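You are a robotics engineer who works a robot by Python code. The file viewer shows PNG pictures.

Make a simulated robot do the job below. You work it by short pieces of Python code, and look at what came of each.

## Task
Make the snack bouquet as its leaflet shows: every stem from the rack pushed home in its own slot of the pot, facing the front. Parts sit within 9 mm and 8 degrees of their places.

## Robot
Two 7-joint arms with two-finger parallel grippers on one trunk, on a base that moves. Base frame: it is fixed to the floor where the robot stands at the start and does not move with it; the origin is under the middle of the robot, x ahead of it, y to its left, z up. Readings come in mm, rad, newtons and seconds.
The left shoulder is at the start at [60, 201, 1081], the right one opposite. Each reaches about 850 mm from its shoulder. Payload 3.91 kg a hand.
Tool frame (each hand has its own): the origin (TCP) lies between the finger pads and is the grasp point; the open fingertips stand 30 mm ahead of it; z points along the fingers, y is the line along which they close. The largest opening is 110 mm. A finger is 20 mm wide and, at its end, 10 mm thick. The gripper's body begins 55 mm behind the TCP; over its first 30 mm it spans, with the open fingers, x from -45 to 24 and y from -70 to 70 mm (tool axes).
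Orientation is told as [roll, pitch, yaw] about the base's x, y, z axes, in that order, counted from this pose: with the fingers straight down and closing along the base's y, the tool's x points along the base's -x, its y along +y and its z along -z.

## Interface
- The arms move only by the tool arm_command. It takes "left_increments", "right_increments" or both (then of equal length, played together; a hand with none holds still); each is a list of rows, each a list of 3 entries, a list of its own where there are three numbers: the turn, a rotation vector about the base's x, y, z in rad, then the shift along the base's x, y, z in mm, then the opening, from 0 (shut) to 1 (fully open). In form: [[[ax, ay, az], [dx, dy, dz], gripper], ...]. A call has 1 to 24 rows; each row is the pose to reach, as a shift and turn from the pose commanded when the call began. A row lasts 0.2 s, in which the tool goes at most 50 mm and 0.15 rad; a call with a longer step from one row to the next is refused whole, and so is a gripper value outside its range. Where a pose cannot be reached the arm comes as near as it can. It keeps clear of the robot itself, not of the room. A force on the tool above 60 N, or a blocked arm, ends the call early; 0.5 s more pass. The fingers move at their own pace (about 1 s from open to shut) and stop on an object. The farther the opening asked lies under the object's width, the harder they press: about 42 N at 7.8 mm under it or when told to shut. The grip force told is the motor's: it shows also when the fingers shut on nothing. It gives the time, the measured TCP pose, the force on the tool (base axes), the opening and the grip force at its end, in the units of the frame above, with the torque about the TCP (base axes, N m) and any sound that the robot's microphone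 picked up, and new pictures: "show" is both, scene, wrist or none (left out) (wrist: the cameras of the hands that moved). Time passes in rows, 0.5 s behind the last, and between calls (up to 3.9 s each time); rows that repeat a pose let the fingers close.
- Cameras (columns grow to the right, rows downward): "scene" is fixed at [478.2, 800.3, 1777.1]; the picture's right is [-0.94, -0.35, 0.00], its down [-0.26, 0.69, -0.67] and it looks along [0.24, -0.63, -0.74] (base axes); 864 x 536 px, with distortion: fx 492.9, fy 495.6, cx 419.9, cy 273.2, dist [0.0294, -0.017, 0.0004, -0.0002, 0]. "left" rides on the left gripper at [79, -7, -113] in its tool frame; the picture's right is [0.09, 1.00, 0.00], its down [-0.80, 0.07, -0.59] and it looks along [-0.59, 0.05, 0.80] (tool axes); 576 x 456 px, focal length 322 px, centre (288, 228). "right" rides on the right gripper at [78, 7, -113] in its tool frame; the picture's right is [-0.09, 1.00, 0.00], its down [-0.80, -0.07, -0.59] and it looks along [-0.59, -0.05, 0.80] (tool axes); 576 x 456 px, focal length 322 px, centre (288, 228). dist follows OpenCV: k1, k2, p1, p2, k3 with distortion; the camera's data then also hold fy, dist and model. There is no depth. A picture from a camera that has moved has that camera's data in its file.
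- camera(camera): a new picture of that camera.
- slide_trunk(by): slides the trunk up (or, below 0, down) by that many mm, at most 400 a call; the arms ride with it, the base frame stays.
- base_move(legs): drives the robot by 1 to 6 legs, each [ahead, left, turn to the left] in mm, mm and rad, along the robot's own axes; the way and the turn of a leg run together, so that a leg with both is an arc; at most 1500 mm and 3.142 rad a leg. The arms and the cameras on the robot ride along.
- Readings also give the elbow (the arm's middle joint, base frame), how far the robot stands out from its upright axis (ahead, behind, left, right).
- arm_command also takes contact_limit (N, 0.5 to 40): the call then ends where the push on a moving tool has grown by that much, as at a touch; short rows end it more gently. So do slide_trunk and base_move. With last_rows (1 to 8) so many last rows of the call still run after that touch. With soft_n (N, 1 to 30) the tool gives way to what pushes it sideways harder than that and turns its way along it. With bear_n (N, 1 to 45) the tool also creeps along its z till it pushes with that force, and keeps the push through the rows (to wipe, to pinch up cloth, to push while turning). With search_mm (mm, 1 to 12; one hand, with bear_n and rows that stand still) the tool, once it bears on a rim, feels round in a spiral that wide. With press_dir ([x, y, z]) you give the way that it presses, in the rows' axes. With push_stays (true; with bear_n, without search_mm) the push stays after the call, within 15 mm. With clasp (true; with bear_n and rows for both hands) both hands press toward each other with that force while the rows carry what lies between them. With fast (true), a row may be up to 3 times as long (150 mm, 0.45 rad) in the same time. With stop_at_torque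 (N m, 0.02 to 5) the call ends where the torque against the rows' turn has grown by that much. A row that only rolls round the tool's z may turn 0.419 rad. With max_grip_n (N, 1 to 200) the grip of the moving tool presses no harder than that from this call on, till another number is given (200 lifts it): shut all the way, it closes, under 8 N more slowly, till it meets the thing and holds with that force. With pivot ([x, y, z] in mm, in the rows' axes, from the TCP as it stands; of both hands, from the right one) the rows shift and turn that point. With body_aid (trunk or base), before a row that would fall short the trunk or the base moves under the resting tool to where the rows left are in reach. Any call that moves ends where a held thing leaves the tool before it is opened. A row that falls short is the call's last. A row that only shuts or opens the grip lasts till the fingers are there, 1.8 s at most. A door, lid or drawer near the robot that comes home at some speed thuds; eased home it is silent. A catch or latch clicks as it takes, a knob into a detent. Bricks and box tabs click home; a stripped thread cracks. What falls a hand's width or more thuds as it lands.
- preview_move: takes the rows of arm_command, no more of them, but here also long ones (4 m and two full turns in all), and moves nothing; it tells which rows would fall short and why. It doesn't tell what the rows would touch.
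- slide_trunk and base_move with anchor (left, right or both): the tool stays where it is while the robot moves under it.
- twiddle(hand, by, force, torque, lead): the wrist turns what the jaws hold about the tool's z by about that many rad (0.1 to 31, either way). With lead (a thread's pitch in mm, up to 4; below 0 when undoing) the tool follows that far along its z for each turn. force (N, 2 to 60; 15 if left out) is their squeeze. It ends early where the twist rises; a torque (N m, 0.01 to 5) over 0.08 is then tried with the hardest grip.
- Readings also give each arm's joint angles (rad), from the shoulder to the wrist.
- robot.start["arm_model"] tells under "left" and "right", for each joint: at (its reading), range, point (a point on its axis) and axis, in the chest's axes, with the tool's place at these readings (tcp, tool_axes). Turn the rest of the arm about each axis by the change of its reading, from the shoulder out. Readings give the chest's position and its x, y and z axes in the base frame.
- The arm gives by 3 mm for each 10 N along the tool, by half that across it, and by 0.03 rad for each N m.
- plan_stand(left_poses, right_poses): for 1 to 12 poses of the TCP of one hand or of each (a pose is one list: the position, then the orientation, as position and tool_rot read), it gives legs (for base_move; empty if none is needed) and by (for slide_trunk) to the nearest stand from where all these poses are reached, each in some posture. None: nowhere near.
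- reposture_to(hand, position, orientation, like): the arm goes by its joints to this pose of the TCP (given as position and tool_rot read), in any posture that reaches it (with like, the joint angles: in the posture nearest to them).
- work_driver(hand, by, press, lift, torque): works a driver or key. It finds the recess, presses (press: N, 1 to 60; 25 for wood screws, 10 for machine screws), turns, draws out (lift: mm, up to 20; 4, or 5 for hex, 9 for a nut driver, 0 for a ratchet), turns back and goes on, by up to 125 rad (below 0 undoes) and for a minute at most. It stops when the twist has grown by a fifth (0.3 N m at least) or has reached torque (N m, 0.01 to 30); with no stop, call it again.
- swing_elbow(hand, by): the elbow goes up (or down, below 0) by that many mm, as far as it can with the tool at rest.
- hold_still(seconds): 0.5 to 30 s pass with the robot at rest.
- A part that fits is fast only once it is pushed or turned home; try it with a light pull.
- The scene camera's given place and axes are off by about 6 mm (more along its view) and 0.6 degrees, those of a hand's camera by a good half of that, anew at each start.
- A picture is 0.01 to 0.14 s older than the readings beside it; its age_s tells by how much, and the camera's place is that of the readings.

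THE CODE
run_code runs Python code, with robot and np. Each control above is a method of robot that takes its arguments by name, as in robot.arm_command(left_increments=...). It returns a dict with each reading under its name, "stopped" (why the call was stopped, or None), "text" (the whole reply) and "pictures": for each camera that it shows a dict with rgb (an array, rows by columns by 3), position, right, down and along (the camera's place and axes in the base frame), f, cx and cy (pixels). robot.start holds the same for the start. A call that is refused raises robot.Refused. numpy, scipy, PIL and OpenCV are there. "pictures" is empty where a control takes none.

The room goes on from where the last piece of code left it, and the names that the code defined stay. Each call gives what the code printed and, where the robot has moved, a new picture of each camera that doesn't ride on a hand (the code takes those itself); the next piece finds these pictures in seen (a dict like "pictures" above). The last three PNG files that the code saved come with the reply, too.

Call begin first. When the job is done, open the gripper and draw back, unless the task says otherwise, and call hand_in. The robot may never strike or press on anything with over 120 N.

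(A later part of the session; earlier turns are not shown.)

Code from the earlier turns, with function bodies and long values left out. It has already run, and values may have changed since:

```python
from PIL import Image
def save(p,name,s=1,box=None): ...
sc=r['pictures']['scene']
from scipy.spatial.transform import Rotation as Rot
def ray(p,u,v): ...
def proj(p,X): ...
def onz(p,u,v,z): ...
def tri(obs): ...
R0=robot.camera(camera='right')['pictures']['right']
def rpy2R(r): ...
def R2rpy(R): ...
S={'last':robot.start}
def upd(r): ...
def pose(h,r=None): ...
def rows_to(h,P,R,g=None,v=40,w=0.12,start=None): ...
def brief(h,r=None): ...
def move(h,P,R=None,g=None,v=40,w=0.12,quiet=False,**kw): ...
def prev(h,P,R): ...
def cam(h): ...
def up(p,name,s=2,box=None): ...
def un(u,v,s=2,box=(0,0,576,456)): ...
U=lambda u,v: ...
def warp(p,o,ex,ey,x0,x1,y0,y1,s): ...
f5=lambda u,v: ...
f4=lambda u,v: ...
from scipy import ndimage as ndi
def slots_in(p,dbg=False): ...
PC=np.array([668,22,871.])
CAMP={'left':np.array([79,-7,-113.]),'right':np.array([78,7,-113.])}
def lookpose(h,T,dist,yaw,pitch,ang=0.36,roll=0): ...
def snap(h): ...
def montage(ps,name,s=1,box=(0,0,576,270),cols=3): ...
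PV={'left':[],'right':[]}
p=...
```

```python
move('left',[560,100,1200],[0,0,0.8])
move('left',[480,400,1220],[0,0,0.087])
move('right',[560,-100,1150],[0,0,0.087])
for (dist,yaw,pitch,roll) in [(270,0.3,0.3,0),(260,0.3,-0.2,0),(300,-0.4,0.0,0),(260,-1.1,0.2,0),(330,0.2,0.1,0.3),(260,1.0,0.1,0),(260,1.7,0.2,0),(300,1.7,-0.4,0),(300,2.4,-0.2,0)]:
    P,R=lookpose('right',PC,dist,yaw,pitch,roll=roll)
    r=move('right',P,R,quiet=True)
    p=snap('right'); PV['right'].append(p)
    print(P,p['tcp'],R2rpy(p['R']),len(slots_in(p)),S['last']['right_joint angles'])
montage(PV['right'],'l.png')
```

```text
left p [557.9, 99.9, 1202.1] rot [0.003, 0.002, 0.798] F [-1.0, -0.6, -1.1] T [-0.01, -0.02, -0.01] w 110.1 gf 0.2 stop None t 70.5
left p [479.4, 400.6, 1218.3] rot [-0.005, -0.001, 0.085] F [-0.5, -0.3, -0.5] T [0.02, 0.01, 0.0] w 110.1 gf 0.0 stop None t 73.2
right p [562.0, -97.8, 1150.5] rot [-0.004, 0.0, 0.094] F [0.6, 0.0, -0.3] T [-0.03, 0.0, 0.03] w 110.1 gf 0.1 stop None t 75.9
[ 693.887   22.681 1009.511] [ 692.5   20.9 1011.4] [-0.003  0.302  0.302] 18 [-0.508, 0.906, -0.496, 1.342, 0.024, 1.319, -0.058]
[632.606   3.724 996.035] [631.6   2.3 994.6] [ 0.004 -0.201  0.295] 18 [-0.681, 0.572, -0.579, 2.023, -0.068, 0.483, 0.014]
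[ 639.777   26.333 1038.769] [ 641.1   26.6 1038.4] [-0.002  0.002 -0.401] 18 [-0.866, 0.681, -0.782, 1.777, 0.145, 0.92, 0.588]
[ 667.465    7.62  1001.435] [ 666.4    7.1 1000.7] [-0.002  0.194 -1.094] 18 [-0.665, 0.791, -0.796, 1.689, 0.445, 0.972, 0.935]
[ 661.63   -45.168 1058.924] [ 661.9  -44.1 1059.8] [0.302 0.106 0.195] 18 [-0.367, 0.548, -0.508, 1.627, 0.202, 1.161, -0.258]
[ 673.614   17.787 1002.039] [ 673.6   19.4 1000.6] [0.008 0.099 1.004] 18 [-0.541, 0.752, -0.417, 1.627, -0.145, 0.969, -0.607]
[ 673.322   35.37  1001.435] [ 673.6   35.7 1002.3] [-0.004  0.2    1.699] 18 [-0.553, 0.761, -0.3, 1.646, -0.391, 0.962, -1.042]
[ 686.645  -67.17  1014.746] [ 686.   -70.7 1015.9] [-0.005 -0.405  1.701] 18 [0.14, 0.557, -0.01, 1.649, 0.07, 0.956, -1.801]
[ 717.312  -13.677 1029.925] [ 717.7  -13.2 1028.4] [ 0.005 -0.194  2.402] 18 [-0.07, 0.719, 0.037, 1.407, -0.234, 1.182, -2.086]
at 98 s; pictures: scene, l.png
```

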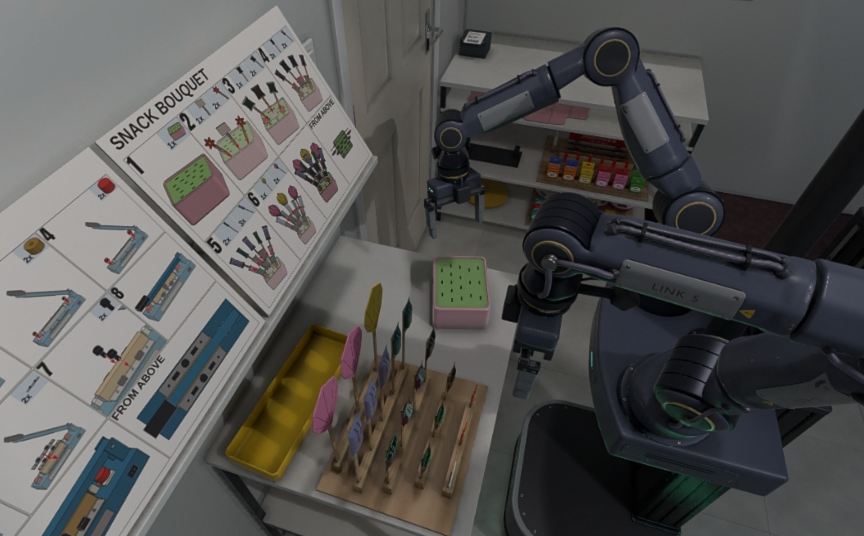

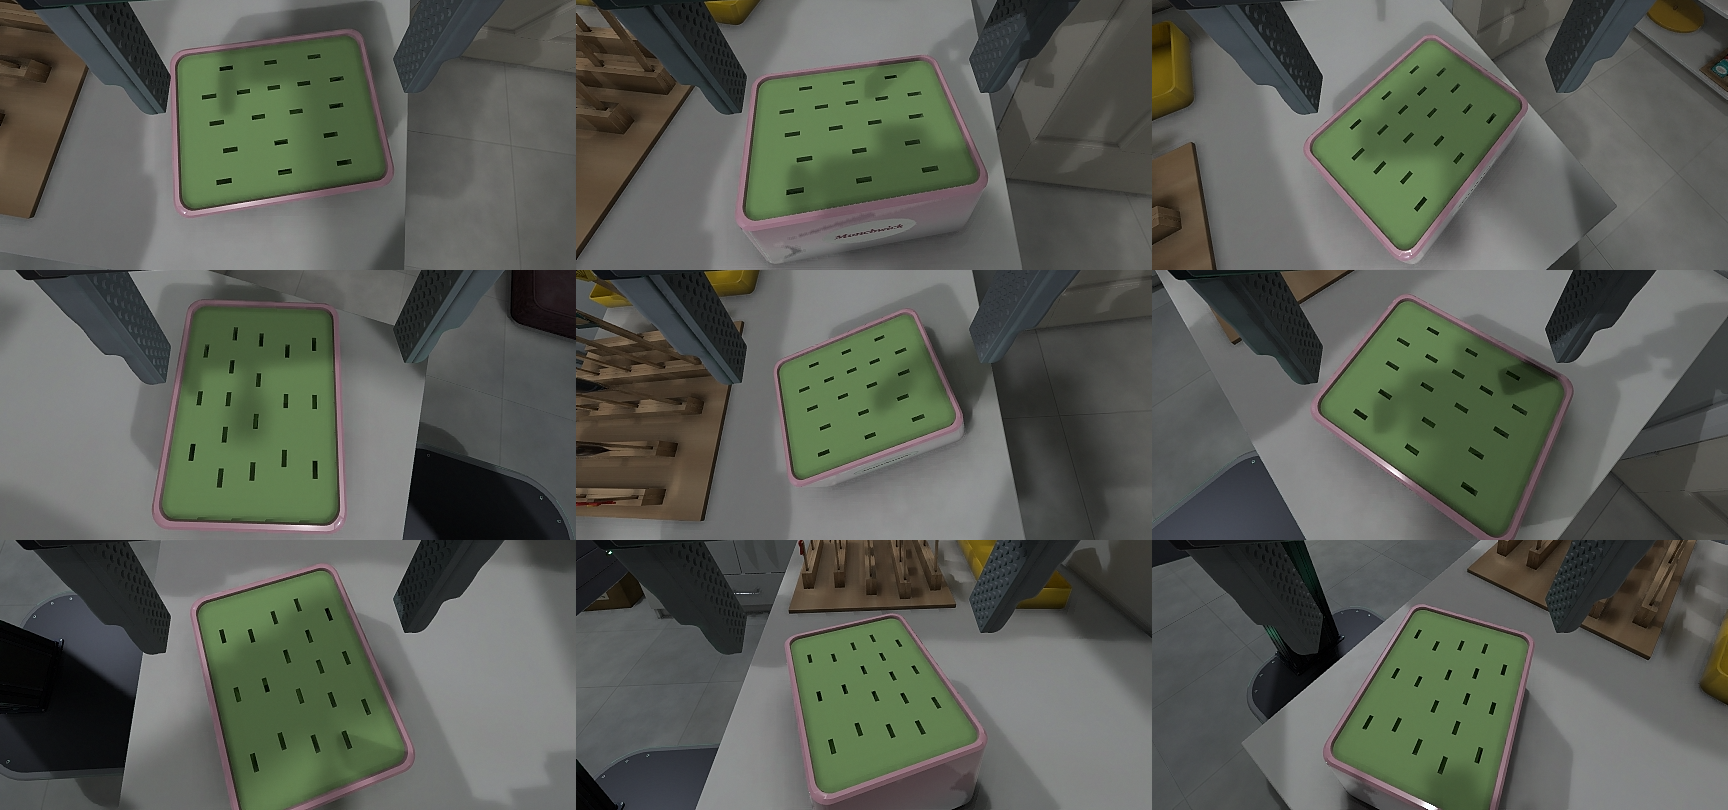

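```python
from scipy.optimize import least_squares
def camR(p): 
    M=np.stack([p['right'],p['down'],p['along']],1); u,_,vt=np.linalg.svd(M); return u@vt
# nominal mount from data
for h in PV:
    t=np.array([p['R'].T@(p['position']-p['tcp']) for p in PV[h]]); rv=Rot.from_matrix([p['R'].T@camR(p) for p in PV[h]])
    print(h,t.mean(0),t.std(0),rv.mean().as_matrix().T,(rv*rv.mean().inv()).as_rotvec().std(0))
NOM={h:(np.mean([p['R'].T@(p['position']-p['tcp']) for p in PV[h]],0),Rot.from_matrix([p['R'].T@camR(p) for p in PV[h]]).mean().as_matrix()) for h in PV}
p=PV['left'][0]
P0=np.array([onz(p,u,v,871) for u,v,_ in slots_in(p)])
yaw0=0.36; ef=np.array([np.cos(yaw0),np.sin(yaw0),0]); el=np.array([-np.sin(yaw0),np.cos(yaw0),0])
c0=P0.mean(0); a_=(P0-c0)@ef; b_=(P0-c0)@el
order=np.argsort(a_); rowsN=[3,3,4,5,3]; idx=[];k=0
for n in rowsN:
    ii=order[k:k+n]; idx+=list(ii[np.argsort(-b_[ii])]); k+=n
P0=P0[idx]; print(np.c_[a_[idx],b_[idx]])
obs=[]
allv=PV['left']+PV['right']
for vi,p in enumerate(allv):
    s=np.array(slots_in(p))[:,:2]; pr=proj(p,P0)
    off=np.zeros(2)
    for it in range(3):
        D=np.linalg.norm(s[:,None]-(pr+off)[None],axis=2); j=D.argmin(1); off=np.median(s-pr[j],axis=0)
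    for k in range(len(s)):
        if D[k,j[k]]<6: obs.append((vi,j[k],*s[k]))
obs=np.array(obs); print(len(obs))
def pproj(C,Rc,X,f=321.7,cx=288.,cy=228.):
    Xc=(np.atleast_2d(X)-C)@Rc; return np.stack([cx+f*Xc[:,0]/Xc[:,2],cy+f*Xc[:,1]/Xc[:,2]],1)
def res(x):
    XY=x[:36].reshape(18,2); X=np.c_[XY,np.full(18,x[36])]
    m={'left':x[37:43],'right':x[43:49]}; out=[]
    for vi,p in enumerate(allv):
        d=x[49+6*vi:55+6*vi]; mm=m[p['hand']]; Rc=camR(p)
        C=p['position']+Rc@mm[:3]+d[:3]; R_=Rot.from_rotvec(d[3:]).as_matrix()@Rc@Rot.from_rotvec(mm[3:]).as_matrix()
        o=obs[obs[:,0]==vi]
        out.append(((pproj(C,R_,X[o[:,1].astype(int)])-o[:,2:])/0.25).ravel()); out.append(d[:3]/0.7); out.append(d[3:]/0.003)
    for h in m: out.append(m[h][:3]/4); out.append(m[h][3:]/0.01)
    return np.concatenate(out)
x0=np.r_[P0[:,:2].ravel(),871,np.zeros(12+6*len(allv))]
sol=least_squares(res,x0,loss='soft_l1',x_scale='jac'); x=sol.x
print(np.sqrt(np.mean(res(x)**2)),x[36],x[37:43],x[43:49]); print(x[49:].reshape(-1,6)*[1,1,1,1000,1000,1000])
SL=np.c_[x[:36].reshape(18,2),np.full(18,x[36])]
MC={'left':x[37:43].copy(),'right':x[43:49].copy()}
rowid=np.repeat(range(5),rowsN)
dv=np.concatenate([SL[rowid==k]-SL[rowid==k].mean(0) for k in range(5)]); el=np.linalg.svd(dv)[2][0]; el*=np.sign(el[1]); ef=np.array([el[1],-el[0],0]); PYAW=np.arctan2(ef[1],ef[0])
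PC=SL[rowid==2].mean(0); print(PYAW,PC); print(np.c_[(SL-PC)@ef,(SL-PC)@el])
```

```text
left [  79.004   -7.092 -112.541] [0.799 1.579 1.03 ] [[ 0.088  0.996 -0.001]
 [-0.801  0.07  -0.594]
 [-0.592  0.053  0.804]] [0.002 0.001 0.001]
right [  79.27     6.904 -113.225] [0.467 1.075 0.675] [[-0.087  0.996  0.   ]
 [-0.801 -0.07  -0.595]
 [-0.593 -0.052  0.804]] [0.001 0.001 0.001]
[[-45.337  45.413]
 [-45.309  -0.128]
 [-45.154 -45.494]
 [-23.879  39.111]
 [-23.805   0.001]
 [-23.796 -38.981]
 [ -2.431  47.684]
 [ -2.409  15.063]
 [ -2.364 -15.119]
 [ -2.328 -47.731]
 [ 18.907  52.365]
 [ 19.103  24.717]
 [ 19.018   0.007]
 [ 19.155 -24.78 ]
 [ 19.099 -52.055]
 [ 40.53   36.958]
 [ 40.417  -0.113]
 [ 40.58  -36.917]]
318
0.3355132820817436 857.2244234408672 [ 3.254  1.993 -3.949  0.     0.     0.002] [-0.928 -0.459  5.775  0.002 -0.     0.002]
[[ 0.383 -0.181  1.83  -1.182 -2.653  0.408]
 [-0.042  0.327  0.125  1.393  1.537  0.34 ]
 [ 0.441  0.158 -0.659  0.989 -0.901  1.961]
 [ 1.043 -0.047 -1.607 -0.059 -2.942  0.576]
 [ 0.32  -0.165 -0.212 -0.247 -0.596  0.531]
 [-0.021 -0.774  0.007 -2.638 -0.013 -1.721]
 [ 0.511 -0.243  0.338 -1.084 -2.087 -1.154]
 [-0.042 -0.661  0.645 -2.125  0.152 -0.681]
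 [ 0.115 -0.389 -0.264 -1.103 -0.341  0.417]
 [-0.127  0.401 -0.325  1.824  0.719  1.34 ]
 [-0.433  0.771  0.333  2.137  1.249  1.843]
 [-0.709 -0.128 -0.053 -0.988  2.457 -1.325]
 [-0.47  -0.273  0.819 -1.203  1.77   0.021]
 [-0.382 -0.324  0.522 -0.305  0.558 -1.001]
 [-0.585  0.24   0.002  1.537  1.944  0.267]
 [-0.029  0.322 -0.913  1.129  0.205 -0.512]
 [ 0.493  0.419  0.032  0.637 -1.177 -1.048]
 [-0.222  0.546 -0.441  0.622 -0.307 -0.002]]
0.3600016948744824 [682.27   22.247 857.224]
[[-46.147  48.943]
 [-46.141  -0.033]
 [-46.125 -48.934]
 [-23.078  41.977]
 [-23.062  -0.021]
 [-23.057 -41.973]
 [  0.011  51.36 ]
 [ -0.006  16.199]
 [  0.001 -16.229]
 [ -0.006 -51.33 ]
 [ 23.079  56.266]
 [ 23.088  26.618]
 [ 23.077  -0.037]
 [ 23.084 -26.647]
 [ 23.072 -56.161]
 [ 46.179  39.725]
 [ 46.147  -0.04 ]
 [ 46.162 -39.676]]
at 98 s; pictures: none, as the robot has not moved
```

```python
def fix(p):
    if p.get('fixed'): return p
    q=dict(p); Rc=camR(p); mm=MC[p['hand']]
    q['position']=p['position']+Rc@mm[:3]; R_=Rc@Rot.from_rotvec(mm[3:]).as_matrix()
    q['right'],q['down'],q['along']=R_.T; q['fixed']=True; return q
def mount(h):
    t,Rm=NOM[h]; t=CAMP[h]*1.0
    if h=='right': t=np.array([78.6,7,-113])
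    return t+Rm@MC[h][:3], Rm@Rot.from_rotvec(MC[h][3:]).as_matrix()
for h in ('left','right'):
    t,Rm=mount(h); print(h,t)
    tips=np.array([[x_,y_,30] for y_ in (-55,55) for x_ in (-10,10)])
    uv=pproj(t,Rm,tips); print(uv)
    im=Image.fromarray(PV[h][4]['rgb']).crop((100,130,476,230)).resize((376*5,500),Image.BICUBIC)
    from PIL import ImageDraw
    d=ImageDraw.Draw(im)
    for u,v in uv: u=(u+.5-100)*5; v=(v+.5-130)*5; d.ellipse([u-3,v-3,u+3,v+3],outline='red')
    im.save(h[0]+'.png')
move('right',[620,-150,1150],[0,0,1.0])
move('right',[480,-250,1180],[0,0,0.087])
```

```text
left [  80.026   -3.827 -117.363]
[[175.725 191.984]
 [170.808 156.489]
 [381.007 207.026]
 [391.168 173.886]]
right [  75.626    5.806 -108.086]
[[184.55  210.785]
 [172.805 175.766]
 [402.212 194.003]
 [407.46  156.272]]
right p [619.4, -149.8, 1150.5] rot [-0.003, -0.001, 0.996] F [-0.1, 0.1, 0.2] T [0.01, 0.01, 0.05] w 110.1 gf 0.0 stop None t 101.4
right p [479.8, -249.8, 1179.6] rot [-0.002, 0.002, 0.087] F [-0.6, 0.0, 0.2] T [-0.04, 0.01, 0.04] w 110.1 gf 0.0 stop None t 103.6
at 104 s; pictures: scene, l.png, r.png
```

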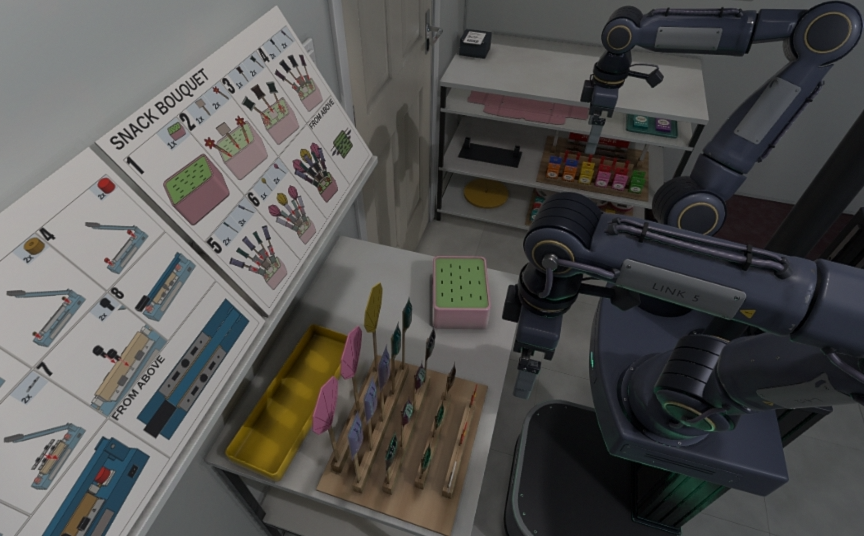

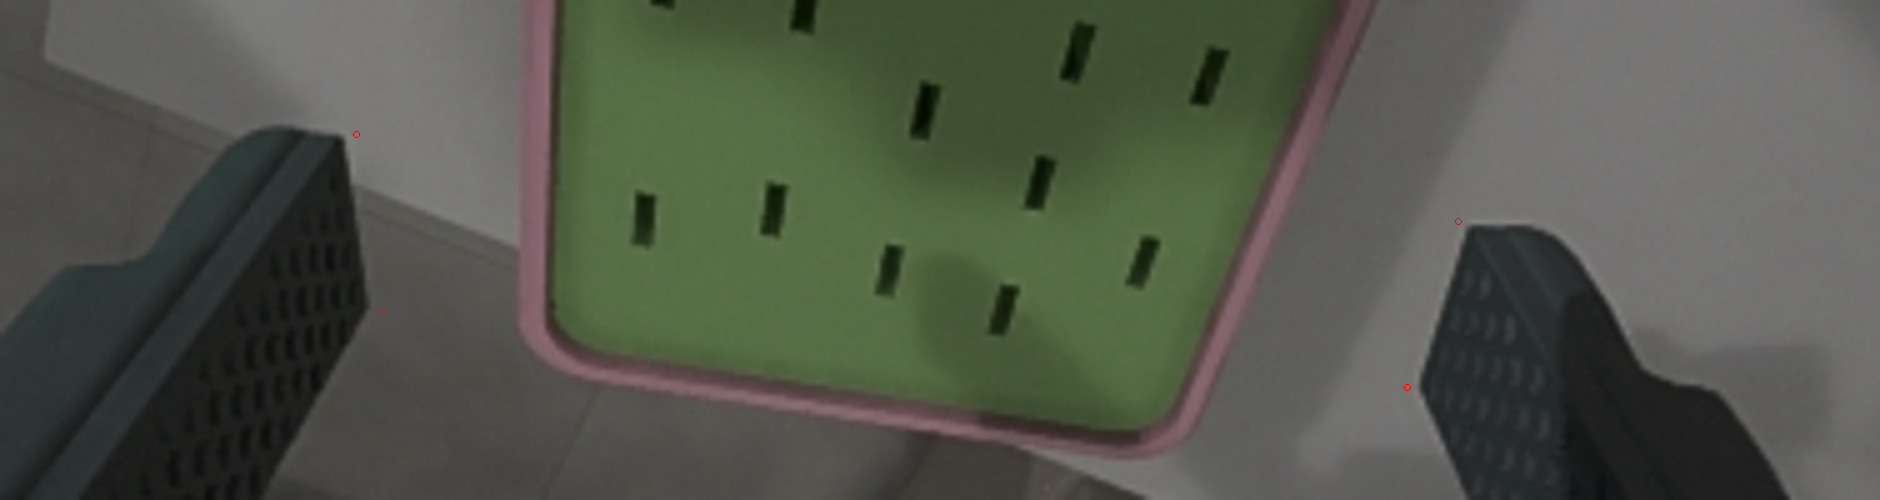

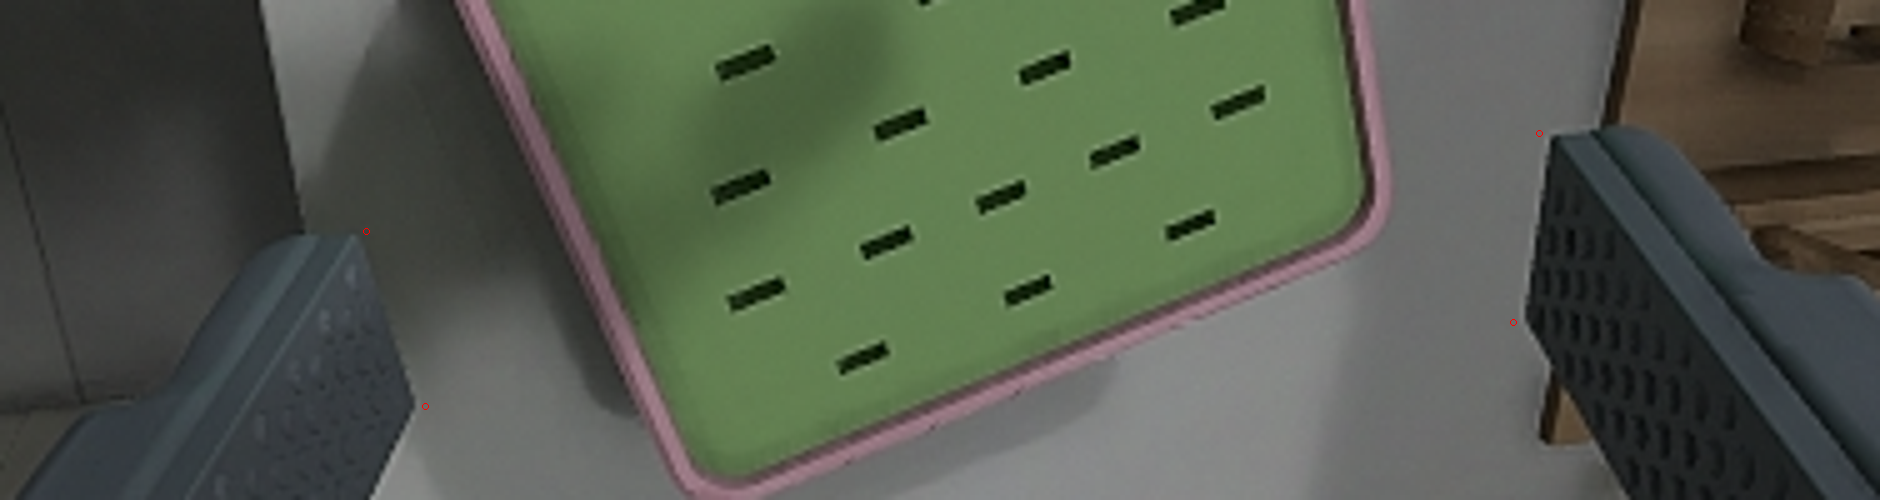

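```python
RV=[]
for P,rpy in [([500,330,1120],[0,-0.55,0.087]),([530,200,1170],[0,-0.4,0.45]),([520,470,1170],[0,-0.4,-0.3])]:
    move('left',P,rpy); RV.append(fix(snap('left')))
for i in range(3): up(RV[i],f'v{i}.png',3,(0,0,576,270))
```

```text
left p [499.7, 329.0, 1121.4] rot [0.004, -0.55, 0.086] F [-0.4, -0.1, -0.5] T [0.01, 0.04, 0.0] w 110.1 gf 0.1 stop None t 105.2
left p [531.2, 199.3, 1168.1] rot [-0.005, -0.398, 0.448] F [-0.2, 0.1, 0.1] T [0.02, -0.02, -0.01] w 110.1 gf 0.1 stop None t 107.1
left p [517.0, 471.0, 1171.5] rot [-0.006, -0.401, -0.296] F [0.2, 0.0, -0.6] T [0.01, 0.02, 0.01] w 110.1 gf 0.2 stop None t 109.6
at 110 s; pictures: scene, v0.png, v1.png, v2.png
```

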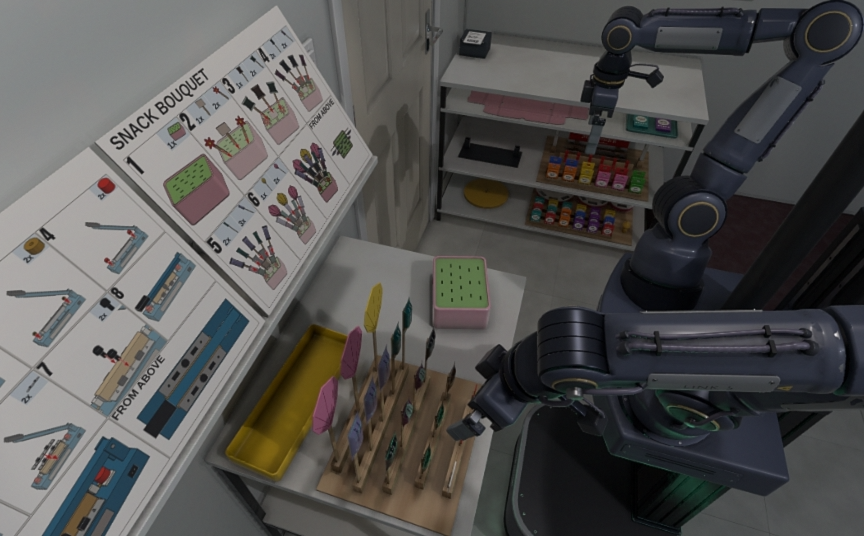

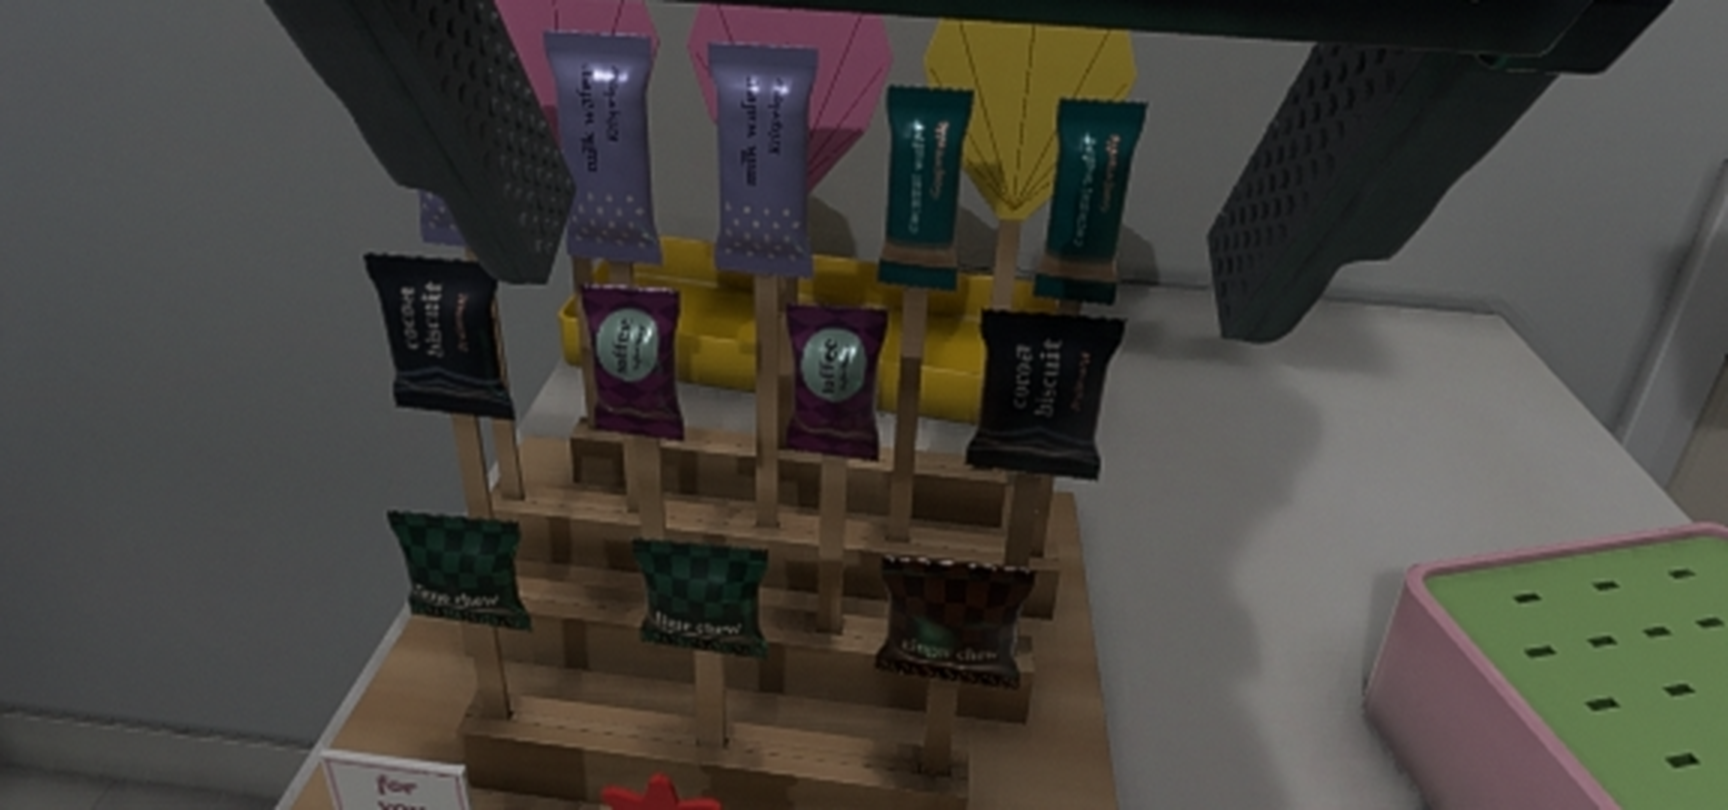

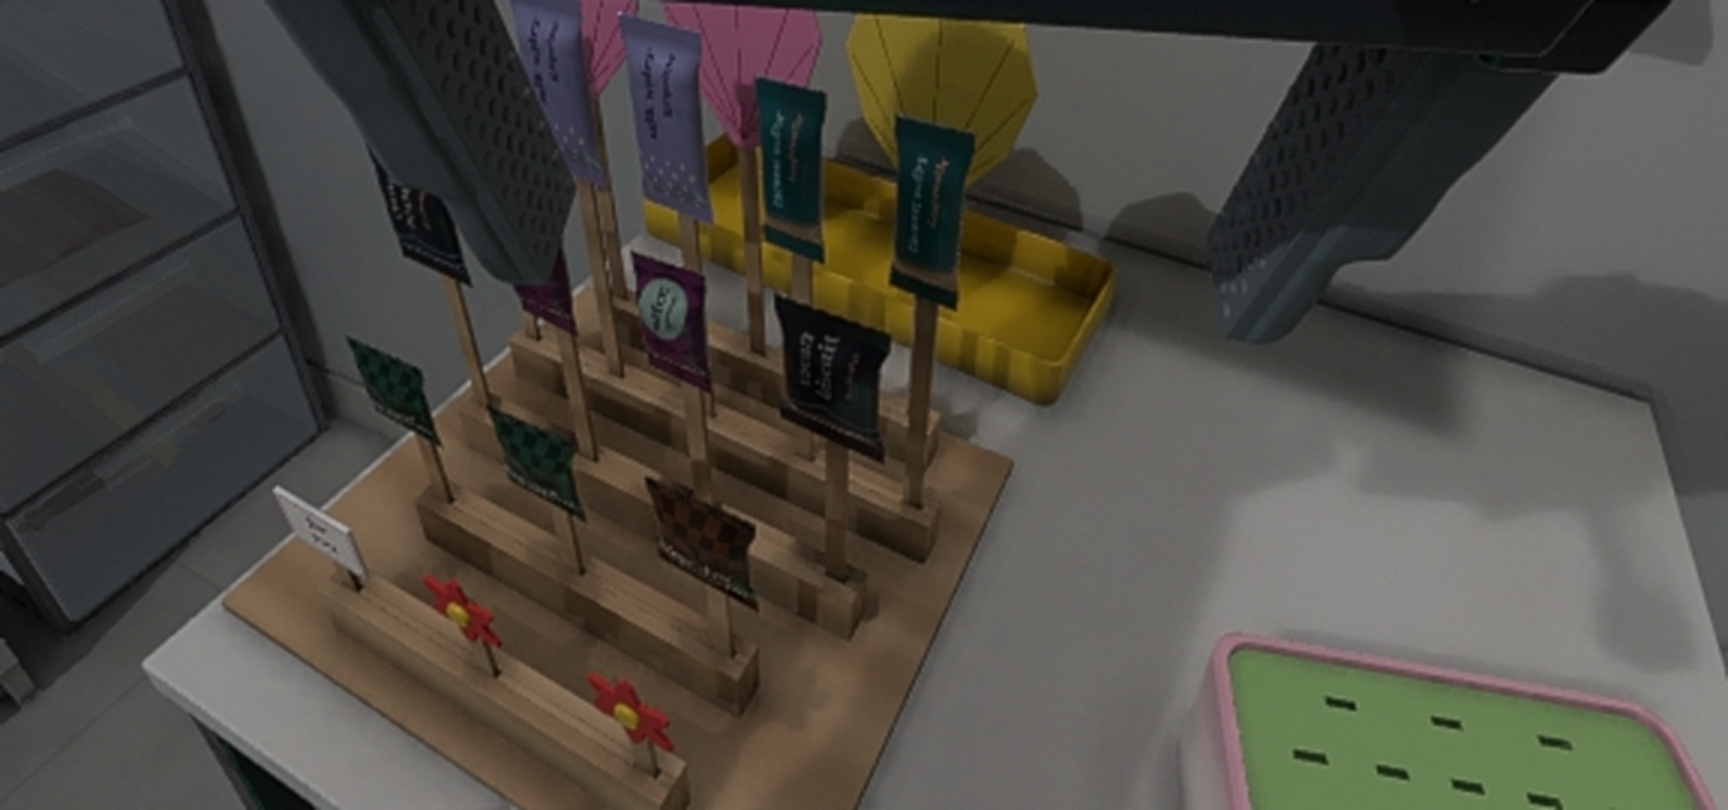

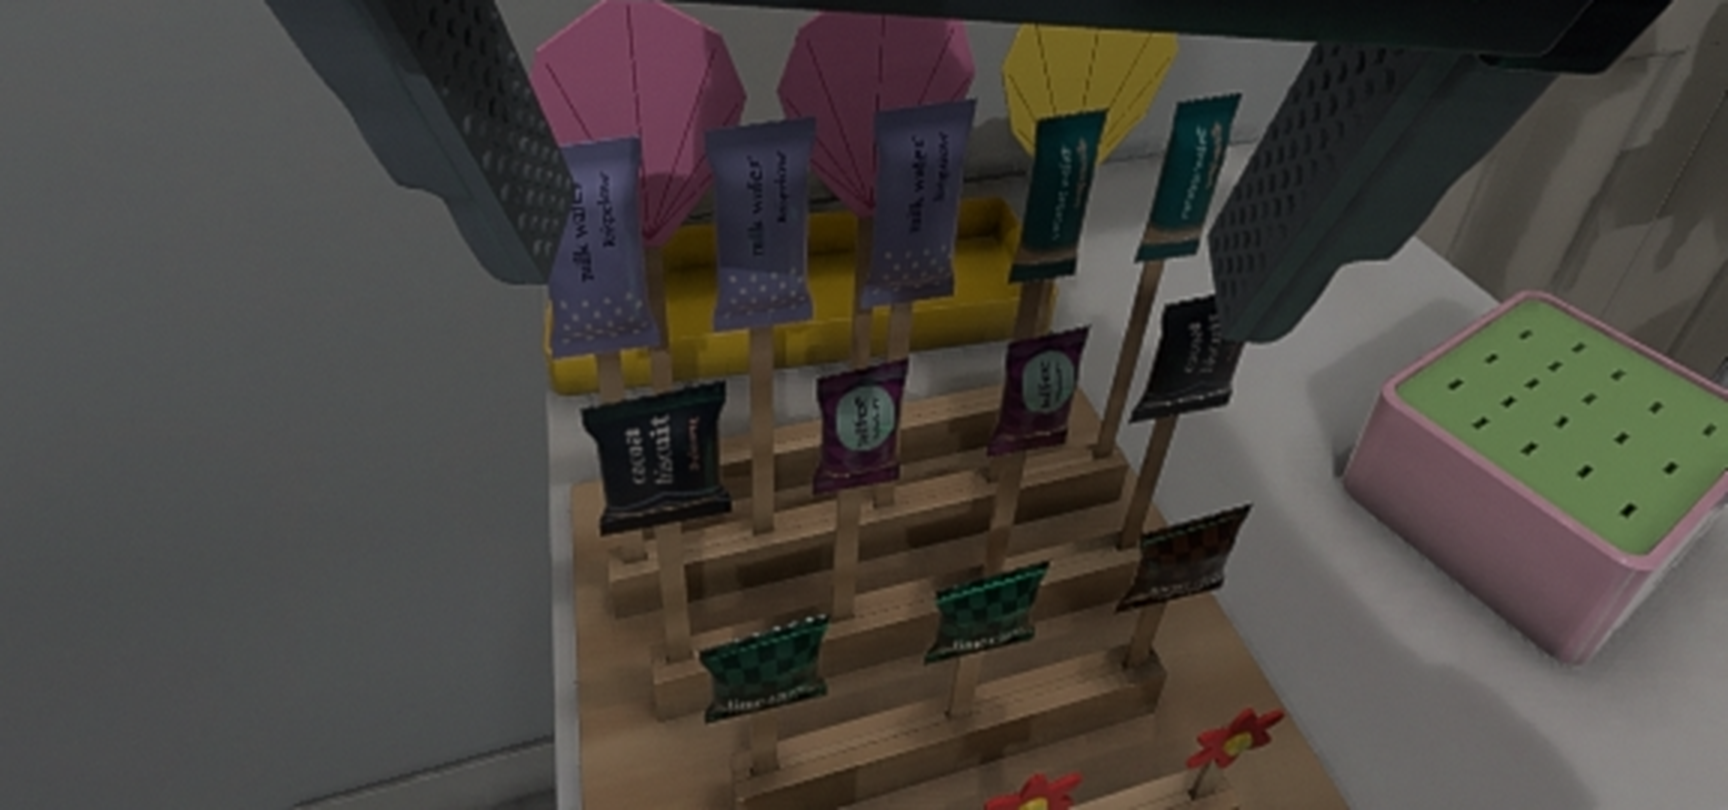

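```python
RYAW=0.087
def T3(a=None,b=None,c=None,V=None):
    V=V or RV
    return tri([(V[i],*U(*q)) for i,q in enumerate((a,b,c)) if q])
heads={
'g1':[((387,512),(347,337),(700,651)),((520,522),(423,372),(829,616)),((414,618),(386,420),(706,722)),((532,630),(441,446),(827,696))],
'g2':[((633,540),(489,406),(934,591)),((768,550),(575,446),(1050,563)),((642,644),(514,487),(925,662)),((767,657),(585,519),(1035,637))],
'br':[((881,557),(644,477),(1141,535)),((1036,569),(756,525),(1251,505)),((875,670),(660,567),(1116,611)),((1020,688),(759,609),(1224,583))],
'd1':[((364,254),None,(582,408)),((497,263),None,(726,382)),((394,406),(413,258),(601,534)),((515,419),(471,286),(731,514))],
'p1':[((582,285),None,(818,376)),((680,291),None,(909,359)),((594,431),None,(812,494)),((684,440),(577,334),(899,478))],
'p2':[((787,305),(632,253),(1008,343)),((887,310),(705,274),(1090,326)),((787,450),(646,365),(987,456)),((879,459),(712,391),(1064,441))],
'd2':[((981,311),(775,293),(1163,304)),((1125,319),(891,336),None),((966,464),(781,414),(1130,421)),((1099,479),(885,460),(1228,405))],
'l2':[((545,31),None,(707,130)),((652,35),None,(816,118)),((567,256),None,(714,331)),((661,263),(606,186),(812,320))],
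'l3':[((708,43),(620,14),(876,112)),((817,47),(700,31),(976,99)),((715,270),(645,203),(861,306)),((813,277),(713,223),(954,295))],
't1':[((887,87),(756,78),(1039,119)),((973,91),(826,93),(1108,110)),((878,284),(761,241),(1010,282)),((957,290),(824,262),(1075,274))],
't2':[((1059,99),(896,117),(1178,102)),((1148,103),(974,135),(1242,94)),((1035,297),(891,285),(1136,262)),((1116,303),(957,309),(1198,254))],
}
HD={}
for k,v in heads.items():
    rr=[T3(*q) for q in v]; X=np.array([a for a,_ in rr]); HD[k]=X
    print(k,'top',X[:2].mean(0),'bot',X[2:].mean(0),'w',np.linalg.norm(X[0]-X[1]).round(1),'yaw',np.arctan2(-(X[0]-X[1]+X[2]-X[3])[0],(X[0]-X[1]+X[2]-X[3])[1]).round(3),[max(e) for _,e in rr])
for k,q in dict(g1=((496,715),(444,500),(764,770)),g2=((712,745),(574,570),(958,716)),br=((936,772),(723,655),(1135,664)),p2=((829,631),None,(994,585)),l2=((640,512),(613,374),(762,533))).items(): print(k,T3(*q))
print('table',T3((1497,314),(1651,403)),T3(None,(1013,463),(1077,388)))
for P,rpy in [([520,330,1000],[0,-0.25,0.087]),([520,220,1020],[0,-0.1,0.5]),([600,340,1230],[0,-0.5,0.087])]:
    if P[2]>1200: move('left',[500,330,1200])
    move('left',P,rpy); RV.append(fix(snap('left')))
for i in range(3): up(RV[i+3],f'v{i}.png',3,(0,0,576,270))
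```

```text
g1 top [598.957 481.489 927.224] bot [601.38  481.781 874.567] w 45.7 yaw 0.024 [1.8, 2.2, 3.5, 1.4]
g2 top [604.943 396.496 926.187] bot [605.752 396.114 877.089] w 46.1 yaw 0.026 [1.6, 2.4, 2.7, 1.2]
br top [609.698 311.411 931.282] bot [610.667 310.546 877.911] w 50.1 yaw 0.065 [1.7, 1.8, 2.7, 1.0]
d1 top [647.165 511.553 997.819] bot [653.661 513.399 922.229] w 49.1 yaw 0.01 [0.3, 1.0, 4.0, 1.8]
p1 top [650.739 436.96  993.768] bot [653.15  437.495 926.208] w 35.1 yaw 0.089 [0.3, 1.0, 0.2, 1.3]
p2 top [657.82  362.05  991.206] bot [659.167 362.359 925.064] w 35.3 yaw 0.079 [1.7, 1.5, 1.1, 1.0]
d2 top [664.855 287.318 994.964] bot [666.233 286.982 924.944] w 49.6 yaw 0.072 [1.0, 1.2, 1.0, 1.9]
l2 top [ 701.27   466.25  1070.698] bot [706.359 467.144 969.293] w 40.6 yaw 0.098 [0.6, 1.5, 0.1, 2.2]
l3 top [ 708.565  402.809 1068.871] bot [711.97  403.012 967.674] w 41.1 yaw 0.037 [1.9, 1.8, 2.1, 1.4]
t1 top [ 712.633  338.639 1056.385] bot [714.574 338.817 969.197] w 32.0 yaw 0.092 [1.9, 1.6, 0.8, 1.2]
t2 top [ 716.21   274.784 1056.726] bot [719.222 274.334 968.93 ] w 32.0 yaw 0.041 [1.6, 1.4, 1.2, 1.4]
g1 (array([607.77 , 482.671, 817.975]), [2.2, 1.5, 0.9])
g2 (array([613.103, 397.42 , 817.401]), [1.3, 0.7, 1.2])
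br (array([617.967, 311.288, 818.226]), [1.8, 1.2, 0.6])
p2 (array([664.052, 363.319, 825.879]), [1.6, 1.6])
l2 (array([717.933, 468.378, 819.358]), [1.4, 0.4, 1.1])
table (array([1098.401,  -94.086,  772.575]), [1.3, 1.3]) (array([814.018, 248.677, 781.979]), [0.6, 0.6])
left p [519.3, 331.6, 999.7] rot [0.009, -0.256, 0.083] F [-0.5, -0.1, 0.7] T [0.02, 0.03, 0.0] w 110.1 gf 0.2 stop None t 111.8
left p [522.5, 221.8, 1020.1] rot [0.004, -0.09, 0.504] F [-0.1, -0.3, -0.4] T [0.03, 0.04, 0.0] w 110.1 gf 0.0 stop None t 114.1
left p [496.4, 326.7, 1200.0] rot [-0.002, -0.091, 0.503] F [-0.6, 0.2, -0.3] T [-0.03, -0.01, 0.0] w 110.1 gf 0.1 stop None t 116.3
left p [601.3, 339.6, 1230.8] rot [0.005, -0.502, 0.086] F [-0.1, -0.1, -0.2] T [0.01, 0.0, 0.0] w 110.1 gf 0.0 stop None t 118.6
at 119 s; pictures: scene, v0.png, v1.png, v2.png
```

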